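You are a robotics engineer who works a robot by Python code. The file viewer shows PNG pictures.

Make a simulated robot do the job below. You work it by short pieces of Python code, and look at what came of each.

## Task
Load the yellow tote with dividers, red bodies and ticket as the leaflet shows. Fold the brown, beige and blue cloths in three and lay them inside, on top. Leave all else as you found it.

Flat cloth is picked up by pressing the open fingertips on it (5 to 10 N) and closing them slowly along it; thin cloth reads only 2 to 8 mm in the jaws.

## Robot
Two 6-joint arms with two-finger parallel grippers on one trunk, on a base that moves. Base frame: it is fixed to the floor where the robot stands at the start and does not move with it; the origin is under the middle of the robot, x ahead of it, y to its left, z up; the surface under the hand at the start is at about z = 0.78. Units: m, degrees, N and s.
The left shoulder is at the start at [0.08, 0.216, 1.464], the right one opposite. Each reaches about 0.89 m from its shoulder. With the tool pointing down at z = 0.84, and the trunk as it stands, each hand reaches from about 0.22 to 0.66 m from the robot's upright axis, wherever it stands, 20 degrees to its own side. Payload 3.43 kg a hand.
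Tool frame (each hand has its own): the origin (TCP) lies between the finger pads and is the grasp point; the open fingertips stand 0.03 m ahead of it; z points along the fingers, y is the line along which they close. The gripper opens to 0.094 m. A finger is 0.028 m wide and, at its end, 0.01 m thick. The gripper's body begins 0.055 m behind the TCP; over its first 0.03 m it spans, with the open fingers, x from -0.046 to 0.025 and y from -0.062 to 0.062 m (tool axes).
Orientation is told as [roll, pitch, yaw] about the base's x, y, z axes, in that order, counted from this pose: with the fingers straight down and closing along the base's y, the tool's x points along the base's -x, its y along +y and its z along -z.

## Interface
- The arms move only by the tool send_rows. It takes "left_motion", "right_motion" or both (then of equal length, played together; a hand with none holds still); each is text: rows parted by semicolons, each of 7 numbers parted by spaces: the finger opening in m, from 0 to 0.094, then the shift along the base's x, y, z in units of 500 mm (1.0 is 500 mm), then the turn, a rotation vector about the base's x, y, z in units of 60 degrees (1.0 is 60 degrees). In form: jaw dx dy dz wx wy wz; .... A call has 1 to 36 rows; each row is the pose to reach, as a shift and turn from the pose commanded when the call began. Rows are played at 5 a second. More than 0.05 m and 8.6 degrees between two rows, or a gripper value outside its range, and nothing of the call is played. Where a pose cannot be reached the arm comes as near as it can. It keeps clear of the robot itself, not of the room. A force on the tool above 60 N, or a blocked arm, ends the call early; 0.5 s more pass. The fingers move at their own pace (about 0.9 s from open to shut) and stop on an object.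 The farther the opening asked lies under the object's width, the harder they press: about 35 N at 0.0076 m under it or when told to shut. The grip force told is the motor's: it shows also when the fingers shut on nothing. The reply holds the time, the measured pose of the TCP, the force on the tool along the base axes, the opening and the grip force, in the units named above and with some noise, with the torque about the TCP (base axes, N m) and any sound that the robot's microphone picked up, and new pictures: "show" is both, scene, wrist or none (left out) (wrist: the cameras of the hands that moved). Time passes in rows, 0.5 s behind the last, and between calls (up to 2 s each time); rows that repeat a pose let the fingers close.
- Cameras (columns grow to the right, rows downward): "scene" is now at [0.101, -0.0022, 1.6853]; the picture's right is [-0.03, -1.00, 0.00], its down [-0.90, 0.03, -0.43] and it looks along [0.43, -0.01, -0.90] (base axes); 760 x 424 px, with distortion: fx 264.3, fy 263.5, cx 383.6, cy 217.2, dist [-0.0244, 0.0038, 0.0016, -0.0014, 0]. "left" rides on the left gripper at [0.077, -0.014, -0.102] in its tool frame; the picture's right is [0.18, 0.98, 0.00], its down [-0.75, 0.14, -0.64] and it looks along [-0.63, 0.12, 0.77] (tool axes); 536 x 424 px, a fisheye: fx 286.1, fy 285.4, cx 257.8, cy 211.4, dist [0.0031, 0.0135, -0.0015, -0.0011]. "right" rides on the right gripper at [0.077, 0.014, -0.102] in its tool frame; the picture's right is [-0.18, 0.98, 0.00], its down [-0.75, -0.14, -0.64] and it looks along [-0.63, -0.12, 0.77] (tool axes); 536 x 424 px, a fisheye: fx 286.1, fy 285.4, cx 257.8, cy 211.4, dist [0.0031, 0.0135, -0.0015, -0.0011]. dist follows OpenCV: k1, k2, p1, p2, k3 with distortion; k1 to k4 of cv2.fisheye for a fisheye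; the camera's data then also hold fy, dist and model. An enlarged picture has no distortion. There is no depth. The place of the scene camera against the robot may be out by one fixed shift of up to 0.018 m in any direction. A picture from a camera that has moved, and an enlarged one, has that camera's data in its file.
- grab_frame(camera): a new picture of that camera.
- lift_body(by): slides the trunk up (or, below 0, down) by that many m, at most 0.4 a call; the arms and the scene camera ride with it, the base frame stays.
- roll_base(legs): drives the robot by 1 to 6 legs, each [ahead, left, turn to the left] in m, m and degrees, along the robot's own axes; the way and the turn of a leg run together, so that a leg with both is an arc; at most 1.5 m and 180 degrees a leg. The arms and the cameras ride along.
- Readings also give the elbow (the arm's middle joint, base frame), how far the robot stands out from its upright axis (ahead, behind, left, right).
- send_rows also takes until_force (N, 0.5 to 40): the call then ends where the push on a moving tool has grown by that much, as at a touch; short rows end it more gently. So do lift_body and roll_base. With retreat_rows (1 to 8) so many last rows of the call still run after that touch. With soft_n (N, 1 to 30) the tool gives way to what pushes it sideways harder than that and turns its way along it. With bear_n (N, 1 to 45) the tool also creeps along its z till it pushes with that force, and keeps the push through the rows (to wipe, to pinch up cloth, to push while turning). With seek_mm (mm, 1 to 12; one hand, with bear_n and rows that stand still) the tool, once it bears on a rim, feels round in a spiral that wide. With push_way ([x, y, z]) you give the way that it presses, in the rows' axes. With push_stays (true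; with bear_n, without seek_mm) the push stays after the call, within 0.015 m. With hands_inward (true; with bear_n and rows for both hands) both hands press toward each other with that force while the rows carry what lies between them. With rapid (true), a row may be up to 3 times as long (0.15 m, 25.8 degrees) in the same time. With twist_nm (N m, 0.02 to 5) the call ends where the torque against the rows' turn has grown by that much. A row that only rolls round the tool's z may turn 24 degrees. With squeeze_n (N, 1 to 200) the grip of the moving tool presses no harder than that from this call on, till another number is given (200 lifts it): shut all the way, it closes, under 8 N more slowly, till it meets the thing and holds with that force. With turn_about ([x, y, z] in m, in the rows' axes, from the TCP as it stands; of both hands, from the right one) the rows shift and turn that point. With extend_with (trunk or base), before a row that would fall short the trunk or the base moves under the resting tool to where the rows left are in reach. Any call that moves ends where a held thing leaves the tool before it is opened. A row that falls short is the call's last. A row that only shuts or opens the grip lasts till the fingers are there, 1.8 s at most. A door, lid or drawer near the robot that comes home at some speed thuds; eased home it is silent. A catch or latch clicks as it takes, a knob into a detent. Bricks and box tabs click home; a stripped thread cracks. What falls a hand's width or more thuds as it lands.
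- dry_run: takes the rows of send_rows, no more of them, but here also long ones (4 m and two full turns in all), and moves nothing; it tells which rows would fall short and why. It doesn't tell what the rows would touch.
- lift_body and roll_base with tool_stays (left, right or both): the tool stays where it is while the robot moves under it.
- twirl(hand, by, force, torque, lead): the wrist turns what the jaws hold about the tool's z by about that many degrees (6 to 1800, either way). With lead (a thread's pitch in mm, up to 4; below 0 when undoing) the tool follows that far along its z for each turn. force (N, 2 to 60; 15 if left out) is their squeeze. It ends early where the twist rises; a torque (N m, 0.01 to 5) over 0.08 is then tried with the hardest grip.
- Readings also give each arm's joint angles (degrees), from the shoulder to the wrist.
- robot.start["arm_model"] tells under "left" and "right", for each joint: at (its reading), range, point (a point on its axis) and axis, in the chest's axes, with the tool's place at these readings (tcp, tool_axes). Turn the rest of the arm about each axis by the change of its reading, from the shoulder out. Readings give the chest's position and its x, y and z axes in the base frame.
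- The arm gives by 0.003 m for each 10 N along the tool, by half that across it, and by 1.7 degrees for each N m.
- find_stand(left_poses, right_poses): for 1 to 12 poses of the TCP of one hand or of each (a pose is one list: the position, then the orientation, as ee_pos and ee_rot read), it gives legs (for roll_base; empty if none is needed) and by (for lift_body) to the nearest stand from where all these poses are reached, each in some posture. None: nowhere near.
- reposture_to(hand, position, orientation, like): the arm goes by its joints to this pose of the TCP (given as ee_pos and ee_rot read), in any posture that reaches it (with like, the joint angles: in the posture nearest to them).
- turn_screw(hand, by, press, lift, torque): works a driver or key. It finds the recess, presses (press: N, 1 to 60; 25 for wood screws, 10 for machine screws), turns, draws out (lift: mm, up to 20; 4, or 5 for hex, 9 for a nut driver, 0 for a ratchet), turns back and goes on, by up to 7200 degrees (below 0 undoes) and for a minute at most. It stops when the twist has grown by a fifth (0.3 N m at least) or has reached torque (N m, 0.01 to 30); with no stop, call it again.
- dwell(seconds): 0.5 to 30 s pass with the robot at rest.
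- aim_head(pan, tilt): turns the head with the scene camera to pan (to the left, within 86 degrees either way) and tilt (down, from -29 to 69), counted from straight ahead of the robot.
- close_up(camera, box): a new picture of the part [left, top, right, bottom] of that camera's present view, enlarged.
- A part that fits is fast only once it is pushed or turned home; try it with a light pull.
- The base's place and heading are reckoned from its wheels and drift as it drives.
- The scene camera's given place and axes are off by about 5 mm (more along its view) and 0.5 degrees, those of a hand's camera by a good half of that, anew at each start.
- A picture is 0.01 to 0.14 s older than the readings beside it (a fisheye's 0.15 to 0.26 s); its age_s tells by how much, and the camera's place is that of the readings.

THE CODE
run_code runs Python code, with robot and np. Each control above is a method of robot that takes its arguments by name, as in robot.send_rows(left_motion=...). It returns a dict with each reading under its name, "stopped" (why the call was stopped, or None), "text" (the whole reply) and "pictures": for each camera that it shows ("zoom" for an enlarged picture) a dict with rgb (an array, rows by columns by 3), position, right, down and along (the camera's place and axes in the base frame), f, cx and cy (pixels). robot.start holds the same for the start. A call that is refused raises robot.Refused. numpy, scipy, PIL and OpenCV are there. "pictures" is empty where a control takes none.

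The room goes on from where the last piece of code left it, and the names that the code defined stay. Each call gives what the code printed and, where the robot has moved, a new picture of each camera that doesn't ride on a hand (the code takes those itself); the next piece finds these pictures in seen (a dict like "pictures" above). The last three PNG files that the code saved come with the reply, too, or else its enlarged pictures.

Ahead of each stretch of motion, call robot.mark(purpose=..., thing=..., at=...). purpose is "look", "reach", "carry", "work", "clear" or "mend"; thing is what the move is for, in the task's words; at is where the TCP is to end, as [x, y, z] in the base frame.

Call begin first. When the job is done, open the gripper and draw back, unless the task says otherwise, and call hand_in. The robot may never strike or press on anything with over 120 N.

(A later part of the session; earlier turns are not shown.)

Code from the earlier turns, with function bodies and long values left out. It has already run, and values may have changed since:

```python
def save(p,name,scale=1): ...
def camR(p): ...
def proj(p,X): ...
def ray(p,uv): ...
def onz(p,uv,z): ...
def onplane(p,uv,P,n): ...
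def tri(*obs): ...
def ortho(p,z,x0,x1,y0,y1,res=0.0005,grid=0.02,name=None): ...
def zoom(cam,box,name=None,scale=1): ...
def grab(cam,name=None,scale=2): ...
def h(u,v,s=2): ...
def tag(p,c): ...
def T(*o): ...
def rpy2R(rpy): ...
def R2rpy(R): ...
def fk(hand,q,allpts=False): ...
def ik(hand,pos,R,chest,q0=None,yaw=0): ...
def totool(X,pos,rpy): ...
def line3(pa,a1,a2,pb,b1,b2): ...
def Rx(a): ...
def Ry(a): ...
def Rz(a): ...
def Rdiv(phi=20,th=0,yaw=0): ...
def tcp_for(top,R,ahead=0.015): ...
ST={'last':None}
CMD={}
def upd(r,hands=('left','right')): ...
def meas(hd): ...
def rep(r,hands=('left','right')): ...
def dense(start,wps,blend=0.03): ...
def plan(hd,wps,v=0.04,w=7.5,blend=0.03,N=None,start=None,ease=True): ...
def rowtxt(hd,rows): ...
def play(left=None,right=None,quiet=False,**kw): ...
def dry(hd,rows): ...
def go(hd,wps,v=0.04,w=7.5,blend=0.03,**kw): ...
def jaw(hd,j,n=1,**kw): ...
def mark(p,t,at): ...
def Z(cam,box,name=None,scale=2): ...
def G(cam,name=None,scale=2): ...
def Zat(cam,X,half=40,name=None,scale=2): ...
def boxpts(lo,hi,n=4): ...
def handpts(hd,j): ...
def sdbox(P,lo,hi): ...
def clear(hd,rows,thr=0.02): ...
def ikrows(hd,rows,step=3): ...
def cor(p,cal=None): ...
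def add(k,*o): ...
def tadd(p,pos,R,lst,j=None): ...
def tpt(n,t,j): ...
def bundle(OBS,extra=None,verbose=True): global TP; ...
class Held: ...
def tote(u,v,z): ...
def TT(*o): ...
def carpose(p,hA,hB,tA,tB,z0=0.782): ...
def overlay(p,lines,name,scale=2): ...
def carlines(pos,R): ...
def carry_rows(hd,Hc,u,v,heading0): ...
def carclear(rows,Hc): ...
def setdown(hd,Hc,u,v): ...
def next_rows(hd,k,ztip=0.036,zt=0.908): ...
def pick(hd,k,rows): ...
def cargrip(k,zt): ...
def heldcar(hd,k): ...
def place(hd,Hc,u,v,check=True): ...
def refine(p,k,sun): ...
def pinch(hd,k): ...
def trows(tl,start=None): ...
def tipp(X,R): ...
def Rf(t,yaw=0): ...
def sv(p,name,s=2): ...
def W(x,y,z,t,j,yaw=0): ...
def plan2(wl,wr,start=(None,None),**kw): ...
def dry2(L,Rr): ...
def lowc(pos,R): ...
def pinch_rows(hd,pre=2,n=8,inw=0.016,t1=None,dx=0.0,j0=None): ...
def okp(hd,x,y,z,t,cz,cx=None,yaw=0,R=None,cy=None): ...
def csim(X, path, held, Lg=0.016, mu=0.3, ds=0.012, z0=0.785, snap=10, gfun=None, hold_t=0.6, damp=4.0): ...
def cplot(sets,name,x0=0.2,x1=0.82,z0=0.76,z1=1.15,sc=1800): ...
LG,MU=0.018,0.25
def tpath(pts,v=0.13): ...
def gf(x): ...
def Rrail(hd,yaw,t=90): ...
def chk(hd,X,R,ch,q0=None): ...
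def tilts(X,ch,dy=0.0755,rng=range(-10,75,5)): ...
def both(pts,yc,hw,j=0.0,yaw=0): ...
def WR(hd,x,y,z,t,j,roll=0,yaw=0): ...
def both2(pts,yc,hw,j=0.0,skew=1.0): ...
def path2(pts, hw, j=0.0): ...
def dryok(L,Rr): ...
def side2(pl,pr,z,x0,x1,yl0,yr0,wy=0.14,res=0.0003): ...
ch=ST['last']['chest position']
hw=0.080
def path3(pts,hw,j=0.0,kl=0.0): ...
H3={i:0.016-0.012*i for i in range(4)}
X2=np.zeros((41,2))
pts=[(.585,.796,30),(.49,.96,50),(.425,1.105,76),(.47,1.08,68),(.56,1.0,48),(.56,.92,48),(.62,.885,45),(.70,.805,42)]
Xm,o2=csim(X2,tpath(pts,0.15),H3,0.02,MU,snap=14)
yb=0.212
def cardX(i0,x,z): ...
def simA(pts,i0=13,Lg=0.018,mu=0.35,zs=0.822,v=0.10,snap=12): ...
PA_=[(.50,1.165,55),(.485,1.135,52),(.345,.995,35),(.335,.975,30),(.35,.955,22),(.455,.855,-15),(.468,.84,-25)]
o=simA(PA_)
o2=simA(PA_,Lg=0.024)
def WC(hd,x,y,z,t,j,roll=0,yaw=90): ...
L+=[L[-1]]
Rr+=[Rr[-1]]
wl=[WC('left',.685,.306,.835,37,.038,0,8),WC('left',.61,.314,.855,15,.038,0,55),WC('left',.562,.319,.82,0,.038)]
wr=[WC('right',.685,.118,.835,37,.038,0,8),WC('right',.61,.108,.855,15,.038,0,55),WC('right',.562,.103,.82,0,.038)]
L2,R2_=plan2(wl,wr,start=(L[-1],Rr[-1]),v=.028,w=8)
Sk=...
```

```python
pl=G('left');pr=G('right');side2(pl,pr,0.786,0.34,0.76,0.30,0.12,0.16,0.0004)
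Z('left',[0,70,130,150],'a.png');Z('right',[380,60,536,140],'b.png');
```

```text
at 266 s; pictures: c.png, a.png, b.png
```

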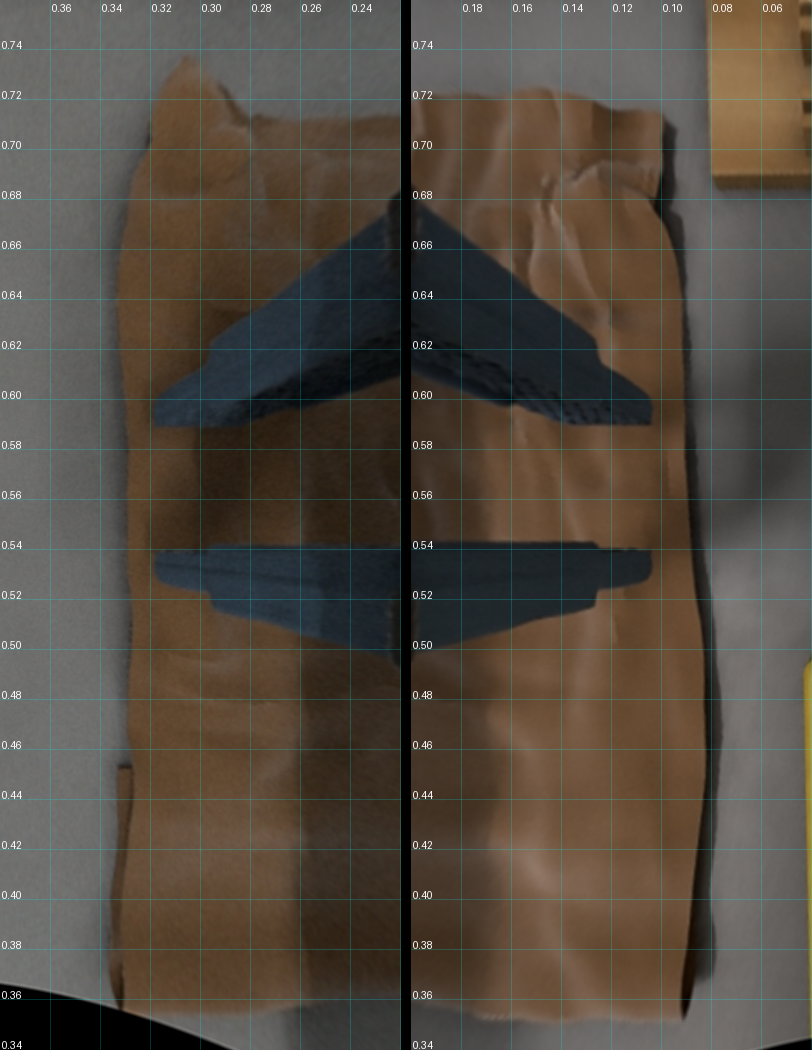

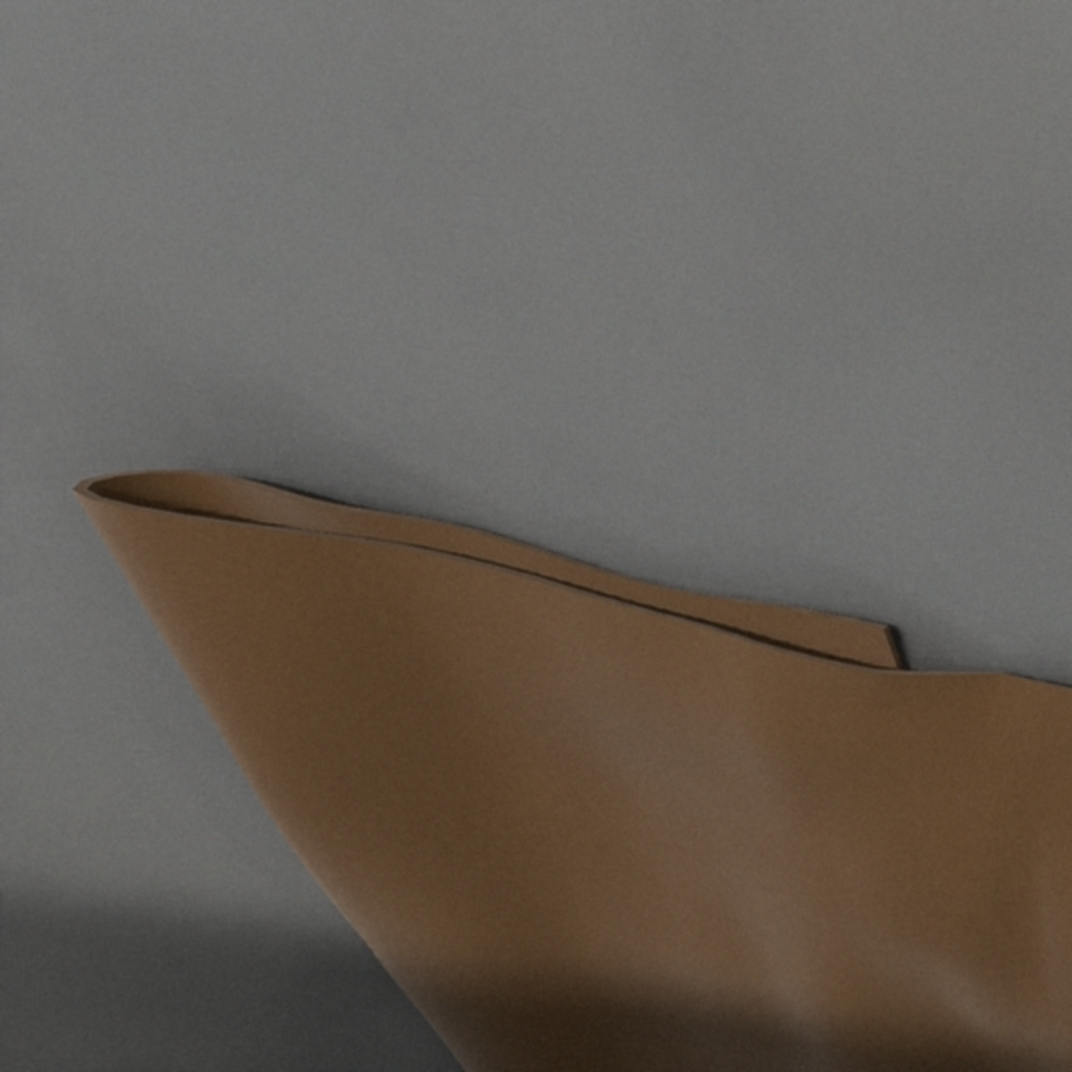

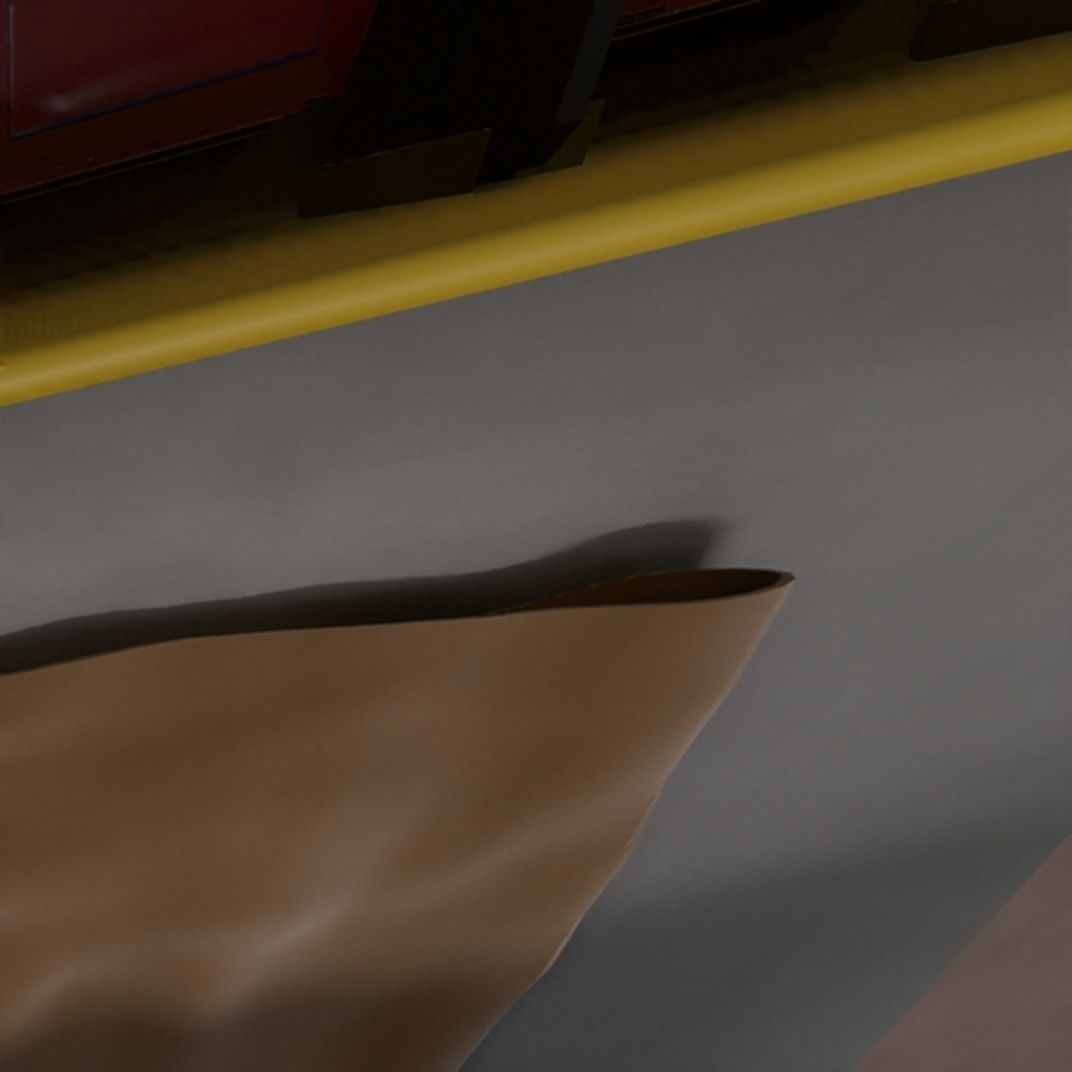

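```python
upd(ST['last'])
def card_rows(hd,pre=4,n=8):
    p,R,j=CMD[hd];return [[p,R,j]]*pre+[[p,R,j*(1-i/n)] for i in range(1,n+1)]+[[p,R,0.0]]*2
L,Rr=plan2([WC('left',.568,.312,.788,0,.038)],[WC('right',.568,.108,.788,0,.038)],v=0.02)
if dryok(L,Rr):
    mark('reach','brown cloth',[0.568,0.312,0.813])
    r=play(left=L,right=Rr)
    r=play(left=card_rows('left'),right=card_rows('right'),bear_n=8,push_way=[0,0,-1],squeeze_n=30)
    pl=G('left','l.png');pr=G('right','r.png');Sk=Z('scene',[250,140,450,330],'c.png');
```

```text
2 every row is in reach
t 266.5 stopped: None | base [-0.0409, 0.0919, -0.2] chest z 1.3598
  left [0.5681, 0.3119, 0.8185] [-0.3, 0.1, -90.0] F [1.2, 0.5, -1.6] T [-0.15, 0.2, -0.05] w 0.0391 0.0 q [0.7, 29.3, 0.0, 60.5, -0.1, -90.0, -90.3]
  right [0.5679, 0.1081, 0.8189] [-0.4, -0.1, 90.0] F [-1.3, -0.6, -1.3] T [0.11, -0.31, -0.01] w 0.0391 0.0 q [-24.0, 41.6, 0.0, 38.9, -0.1, -80.1, -66.2]
  > left joints allow a turn about the tool's z of: [80.0, -260.0]
  > right joints allow a turn about the tool's z of: [230.0, -100.0]
  > stops so far: 1
t 271.3 stopped: None | base [-0.041, 0.0919, -0.2] chest z 1.3598
  left [0.5678, 0.3119, 0.8116] [0.3, -0.1, -90.2] F [2.0, -1.2, 5.5] T [0.28, 0.0, -0.12] w 0.0023 35.2 q [0.8, 29.4, 0.0, 58.8, 0.1, -88.0, -90.7]
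  right [0.5688, 0.1086, 0.8116] [-0.3, 0.0, 89.9] F [-1.3, -0.3, 8.1] T [-0.03, -0.22, -0.08] w 0.0023 35.8 q [-23.9, 43.7, 0.0, 33.2, -0.1, -76.7, -66.3]
  > left joints allow a turn about the tool's z of: [80.0, -260.0]
  > right joints allow a turn about the tool's z of: [230.0, -100.0]
  > stops so far: 1
at 271 s; pictures: scene, l.png, r.png, c.png
```

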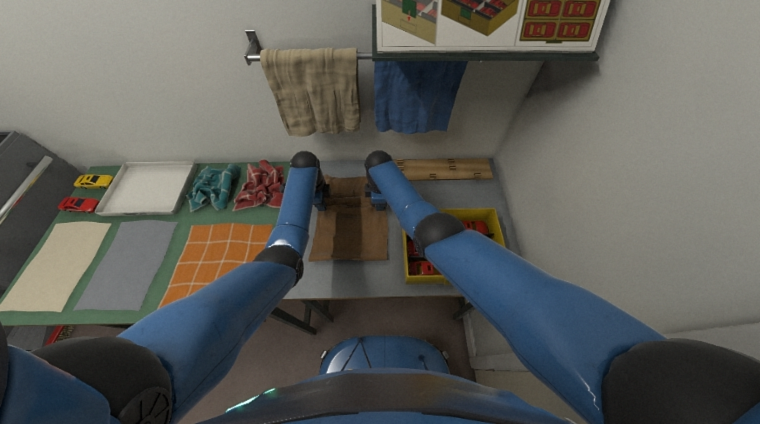

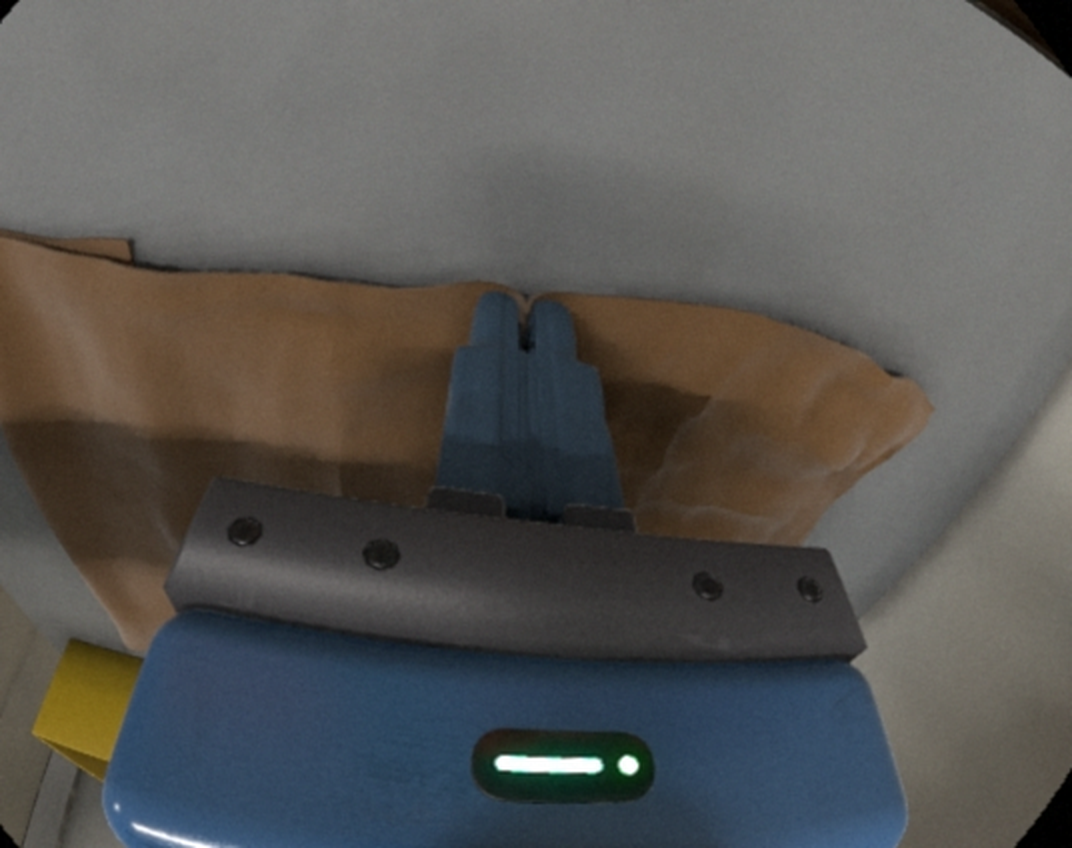

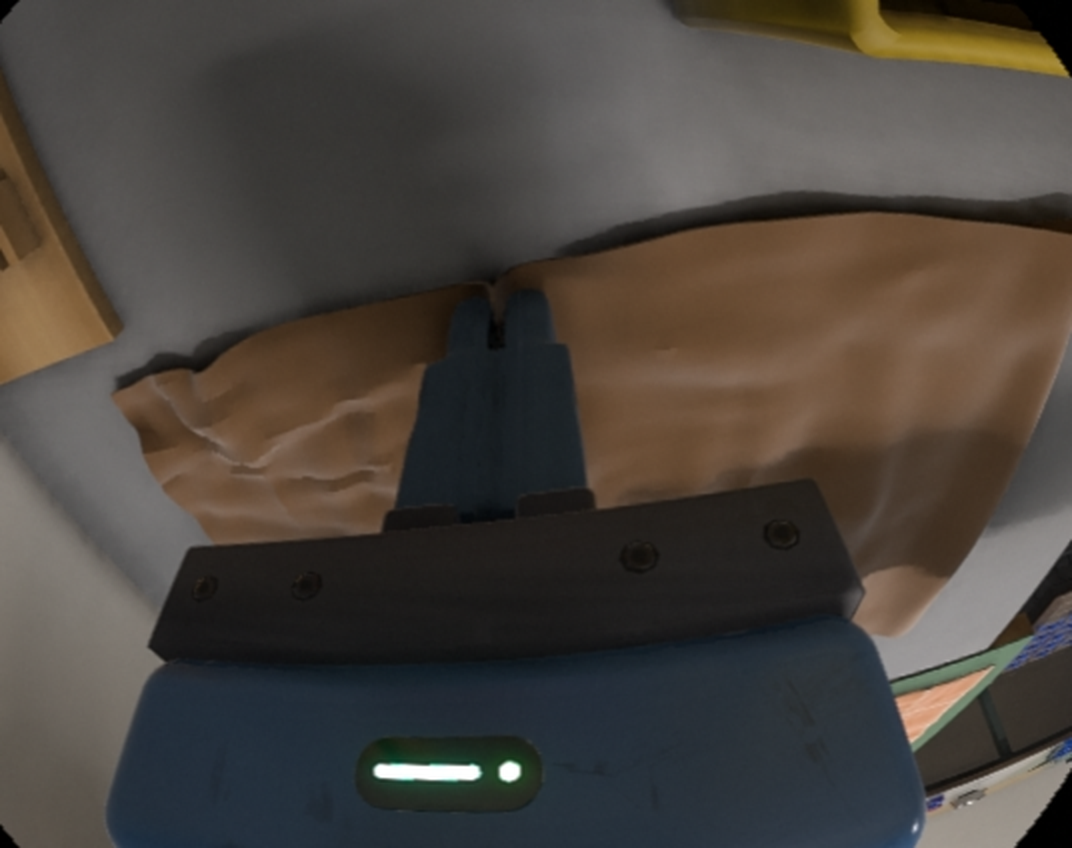

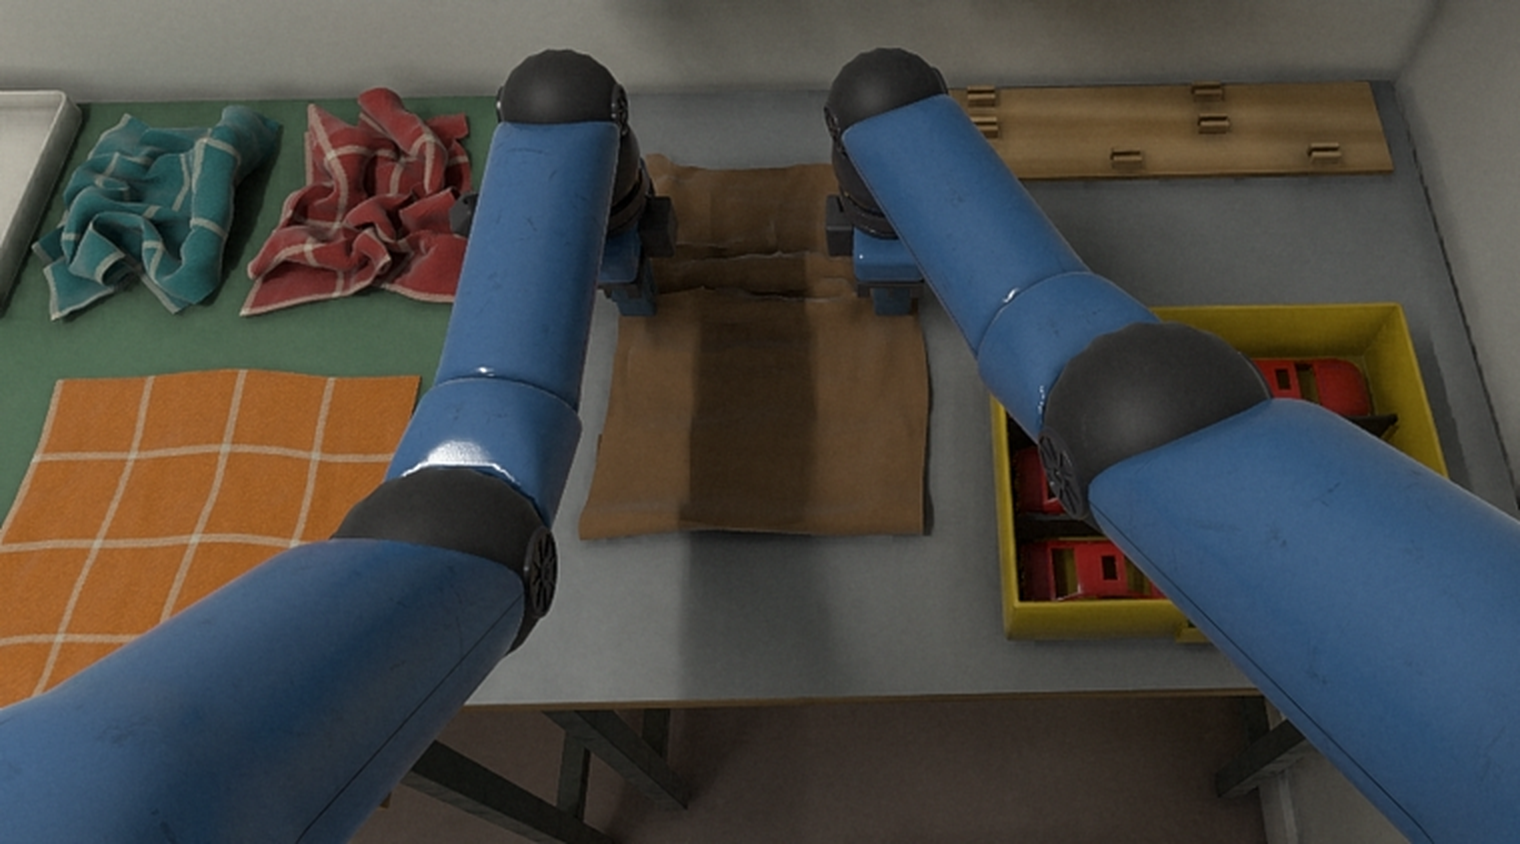

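```python
def tiltsC(X,ch,dy=0.102,rng=range(-40,100,5),roll=0):
    out=[]
    for t in rng:
        ok=True
        for hd,s in (('left',1),('right',-1)):
            p,R,_=WC(hd,X[0],X[1]+s*dy,X[2],t,0,roll)
            q,e=ik(hd,p,R,np.array(ch),[-40,10,0,100,0,-90,-50] if hd=='left' else [20,10,0,100,0,-90,-110]);ok&=e<0.5 and q[3]>15
            if not ok: break
        if ok: out.append(t)
    return (out[0],out[-1],len(out)==(out[-1]-out[0])//5+1) if out else None
ch=ST['last']['chest position']
for cz in (1.42,1.45,1.48):
    print(cz,[tiltsC(X,(ch[0],ch[1],cz)) for X in ((.52,.21,1.15),(.50,-.115,1.18),(.41,-.115,1.06),(.335,-.115,.975),(.40,-.115,.91),(.465,-.115,.84))])
```

```text
1.42 [(35, 95, True), (40, 95, True), (25, 85, True), (15, 70, True), (0, 70, True), (-15, 85, False)]
1.45 [(30, 95, True), (40, 95, True), (20, 80, True), (5, 65, True), (-10, 65, True), (-10, 80, False)]
1.48 [(25, 95, True), (35, 95, True), (15, 80, True), (0, 65, True), (-20, 90, False), (0, 60, True)]
at 271 s; pictures: none, as the robot has not moved
```

```python
def liftby(by):
    z0=ST['last']['chest position'][2];r=robot.lift_body(by=by);ST['last']=r;dz=r['chest position'][2]-z0
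    for hd in CMD: CMD[hd][0]=CMD[hd][0]+[0,0,dz]
    return r
def pathC(pts,hw,j=0.0,skew=0.0):
    s=np.tan(np.radians(skew))*hw
    return [WC('left',p[0]-s,p[1]+hw,p[2],p[3],j,*p[4:]) for p in pts],[WC('right',p[0]+s,p[1]-hw,p[2],p[3],j,*p[4:]) for p in pts]
mark('carry','brown cloth',[0.48,-0.013,1.21])
r=liftby(0.09);rep(r)
hw=0.102;yc=-0.114
wl,wr=pathC([(.555,.21,.99,12),(.52,.205,1.14,33),(.505,.12,1.195,43),(.497,yc,1.19,43)],hw,skew=0.5)
L,Rr=plan2(wl,wr,v=[.032,.034,.03,.026],blend=0.05)
if dryok(L,Rr):
    r=play(left=L,right=Rr)
    pl=G('left','l.png');pr=G('right','r.png');Sk=Z('scene',[380,140,560,310],'c.png');
```

```text
t 273.0 stopped: None | base [-0.041, 0.0918, -0.2] chest z 1.4495
  left [0.5681, 0.3122, 0.8965] [-0.1, -0.2, -90.2] F [1.2, -1.5, -0.9] T [0.2, 0.18, -0.18] w 0.0023 35.5 q [0.8, 29.5, 0.0, 58.0, 0.1, -87.6, -90.7]
  right [0.5676, 0.1083, 0.8965] [-0.1, 0.0, 89.9] F [-1.5, -0.7, -1.6] T [0.08, -0.26, -0.05] w 0.0023 35.2 q [-24.0, 43.3, 0.0, 33.4, 0.0, -76.6, -66.2]
  > stops so far: 1
22 every row is in reach
t 277.9 stopped: None | base [-0.041, 0.0918, -0.2] chest z 1.4495
  left [0.4761, -0.012, 1.208] [42.5, 0.0, -90.1] F [1.8, -1.0, 1.0] T [0.13, 0.23, -0.11] w 0.0023 34.5 q [-47.0, 27.2, 0.0, 111.7, -30.8, -104.6, -60.1]
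  right [0.4763, -0.2167, 1.207] [-42.8, 0.5, 90.0] F [-1.5, 0.1, -4.0] T [0.05, -0.53, -0.07] w 0.0023 35.2 q [17.0, 12.8, 0.0, 136.3, 11.9, -107.1, -99.6]
  > left joints allow a turn about the tool's z of: [110.0, -230.0]
  > right joints allow a turn about the tool's z of: [270.0, -70.0]
  > stops so far: 1
at 278 s; pictures: scene, l.png, r.png, c.png
```

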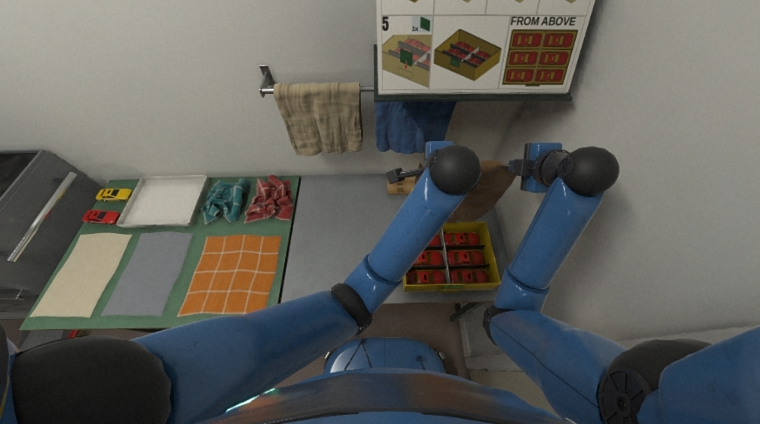

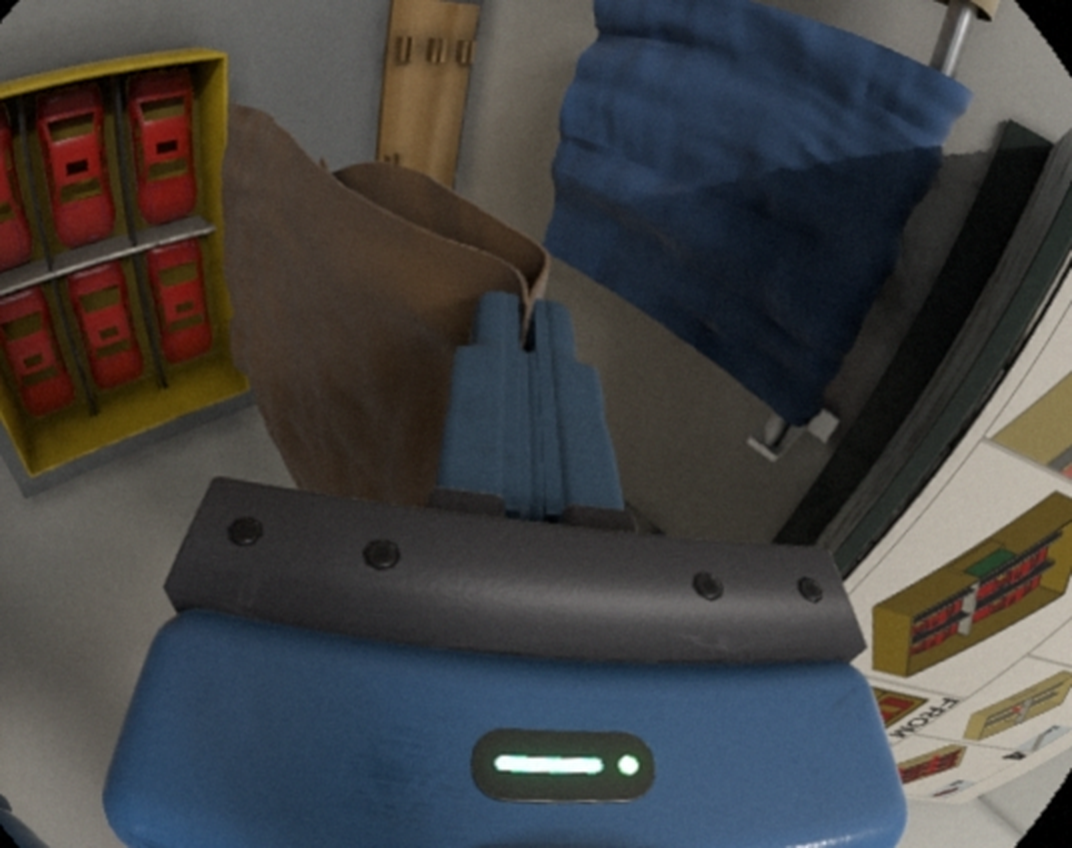

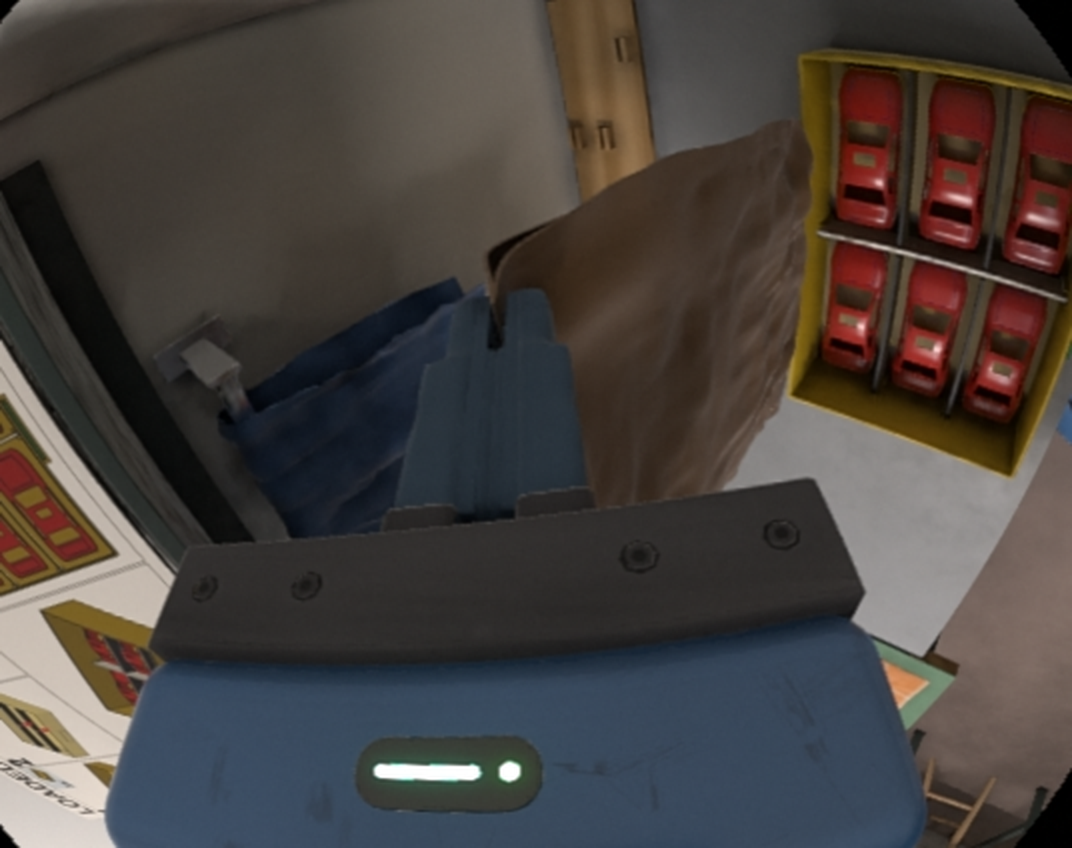

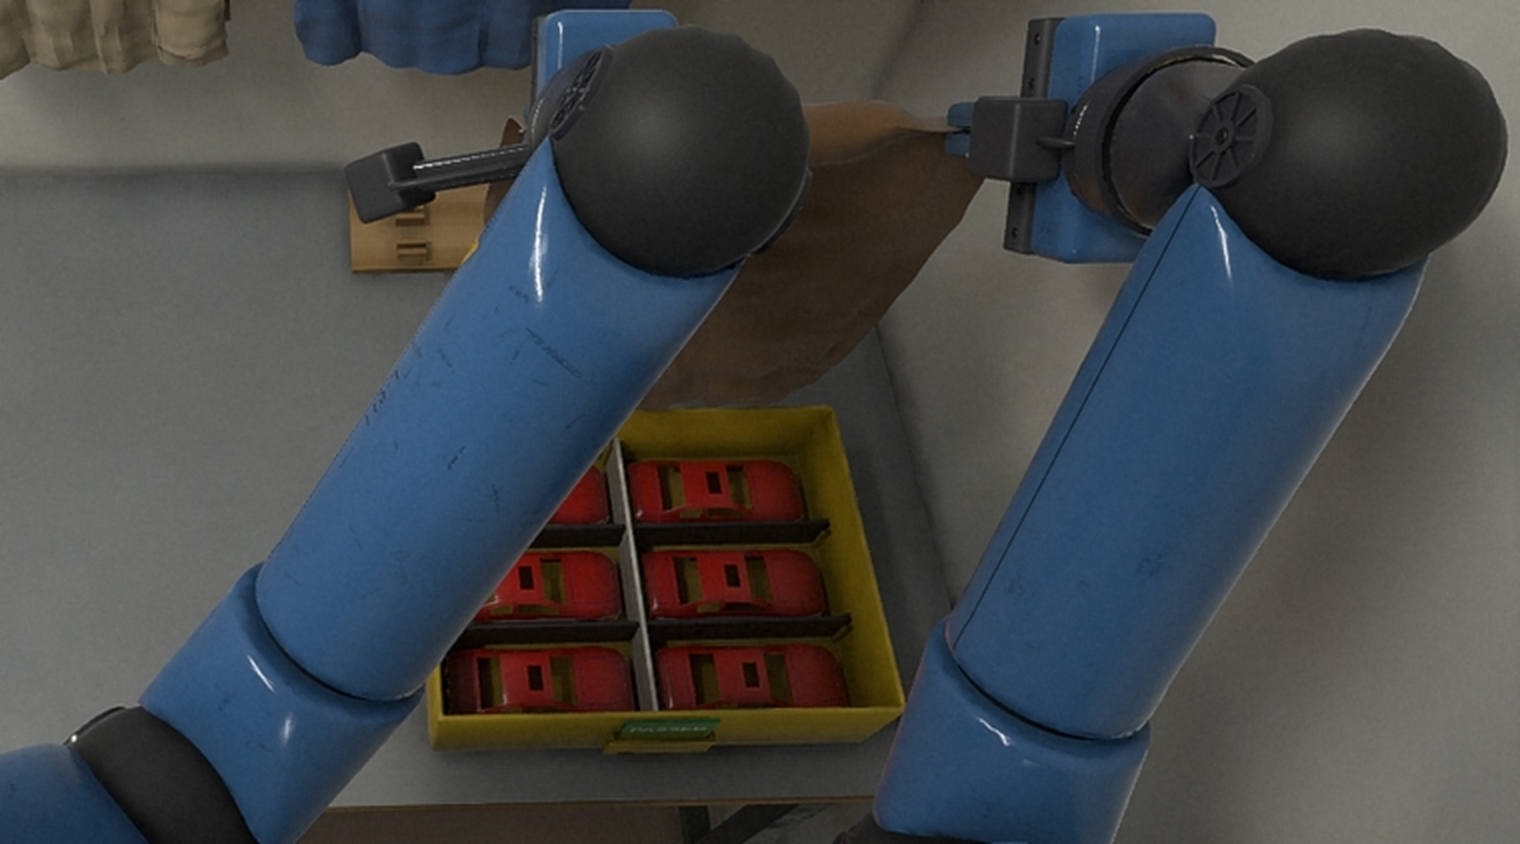

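```python
pl=G('left');pr=G('right');za=Z('left',[90,20,230,260],'a.png');zb=Z('right',[320,30,440,260],'b.png')
for z in (0.87,0.885):
    print(z,[onz(cor(pl),h(*q),z).round(3) for q in [(232,103),(226,200),(231,350)]],[onz(cor(pr),h(*q),z).round(3) for q in [(796,122),(808,200),(790,370)]],[onz(cor(Sk),h(*q),z).round(3) for q in [(660,401),(770,402),(818,380)]])
print('rim',onz(cor(pl),h(226,52),0.859).round(3),onz(cor(pr),h(800,55),0.859).round(3),onz(cor(Sk),h(834,406),0.859).round(3))
```

```text
0.87 [array([0.516, 0.001, 0.87 ]), array([ 0.51 , -0.071,  0.87 ]), array([ 0.504, -0.202,  0.87 ])] [array([ 0.521, -0.212,  0.87 ]), array([ 0.511, -0.155,  0.87 ]), array([ 0.512, -0.001,  0.87 ])] [array([ 0.52 , -0.136,  0.87 ]), array([ 0.519, -0.213,  0.87 ]), array([ 0.537, -0.25 ,  0.87 ])]
0.885 [array([0.511, 0.003, 0.885]), array([ 0.506, -0.066,  0.885]), array([ 0.5  , -0.192,  0.885])] [array([ 0.516, -0.215,  0.885]), array([ 0.506, -0.16 ,  0.885]), array([ 0.508, -0.012,  0.885])] [array([ 0.512, -0.131,  0.885]), array([ 0.511, -0.207,  0.885]), array([ 0.528, -0.244,  0.885])]
rim [0.514 0.036 0.859] [ 0.521 -0.26   0.859] [ 0.522 -0.262  0.859]
at 278 s; pictures: a.png, b.png
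```

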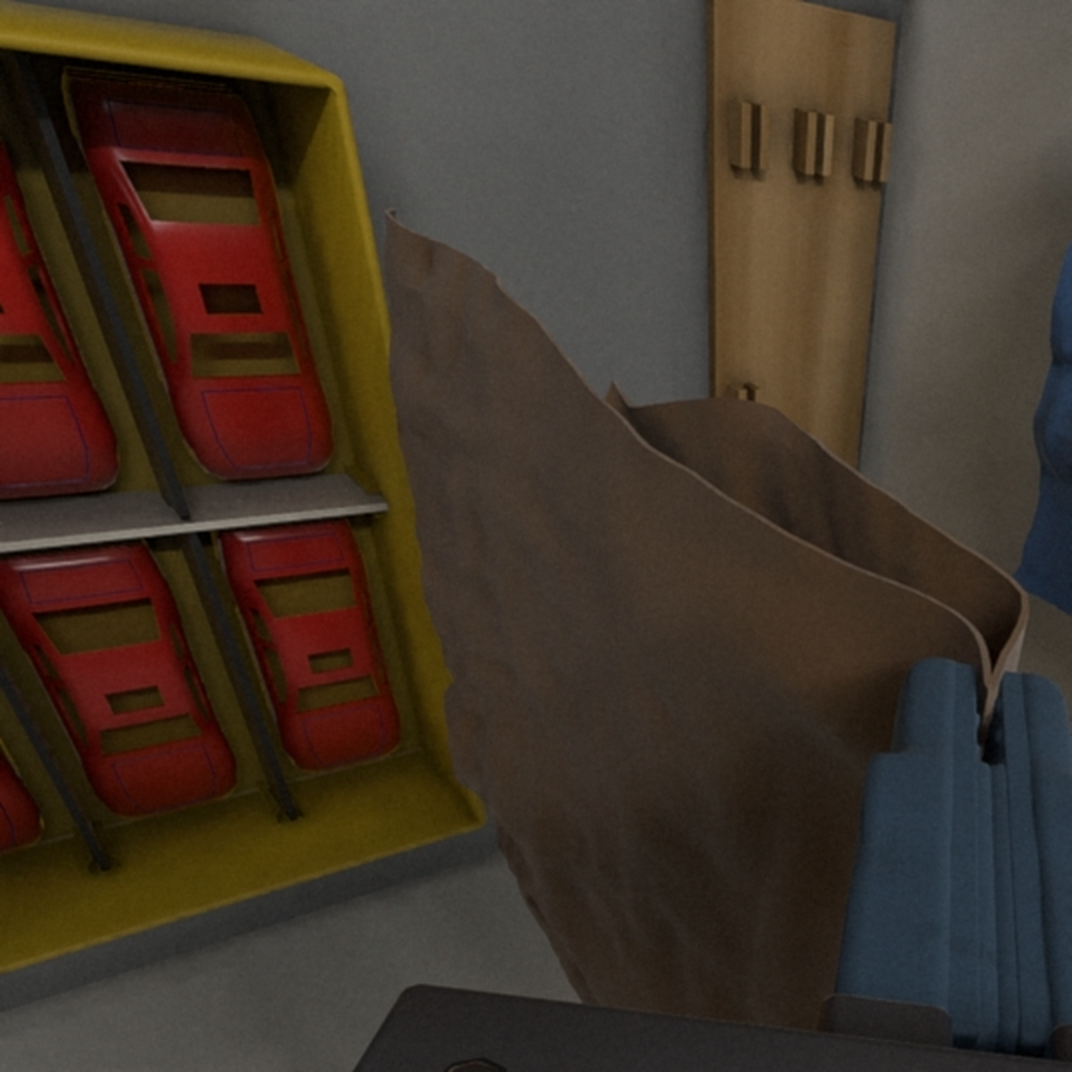

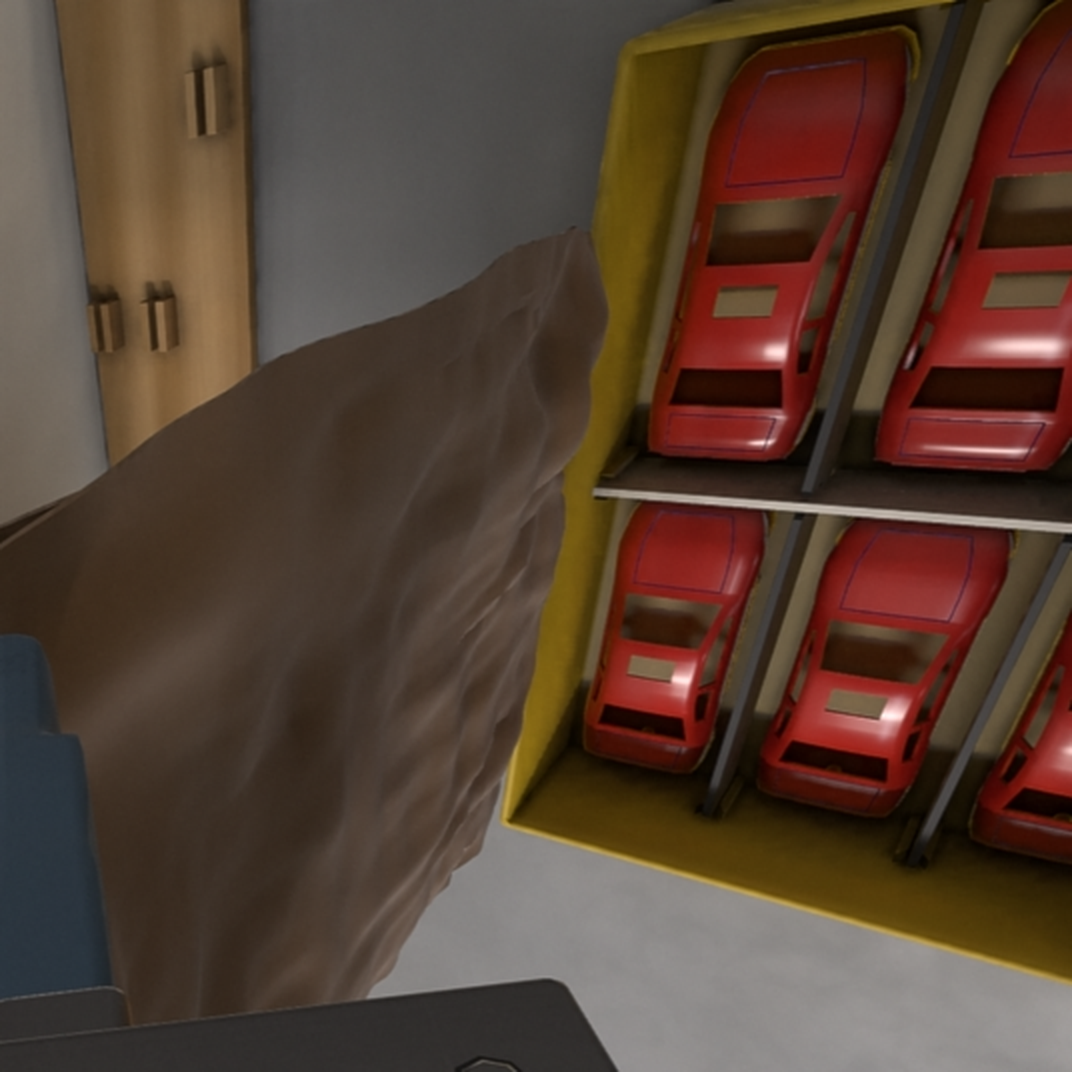

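```python
yc=-0.116
A1=[(.478,yc,1.160,42,0),(.466,yc,1.128,40,2),(.338,yc,.995,21,6),(.328,yc,.975,16,6),(.344,yc,.955,11,6),(.385,yc,.916,5,6)]
A2=[(.452,yc,.855,-7,6),(.464,yc,.842,-10,6)]
wl,wr=pathC(A1,hw,skew=1.2);L,Rr=plan2(wl,wr,v=0.02,blend=0.012)
wl,wr=pathC(A2,hw,skew=1.2);L2,R2_=plan2(wl,wr,start=(L[-1],Rr[-1]),v=0.02)
if dryok(L+L2,Rr+R2_):
    mark('work','brown cloth',L2[-1][0])
    r=play(left=L,right=Rr)
    pl=G('left','l.png');pr=G('right','r.png');Sk=Z('scene',[385,200,525,310],'c.png');
```

```text
27 every row is in reach
t 282.4 stopped: None | base [-0.041, 0.0919, -0.2] chest z 1.4495
  left [0.3808, -0.0108, 0.941] [4.4, -5.9, -90.1] F [-0.1, -0.6, 0.2] T [0.13, -0.06, -0.05] w 0.0023 35.1 q [-42.4, 13.7, 0.0, 89.8, 1.3, -96.2, -47.0]
  right [0.3834, -0.2219, 0.9413] [-4.9, -6.1, 90.0] F [-0.9, -0.9, -1.6] T [0.23, -0.17, -0.15] w 0.0023 34.7 q [20.0, -0.6, 0.0, 107.7, 7.7, -104.4, -107.9]
  > left joints allow a turn about the tool's z of: [120.0, -210.0]
  > right joints allow a turn about the tool's z of: [280.0, -60.0]
  > stops so far: 1
at 283 s; pictures: scene, l.png, r.png, c.png
```

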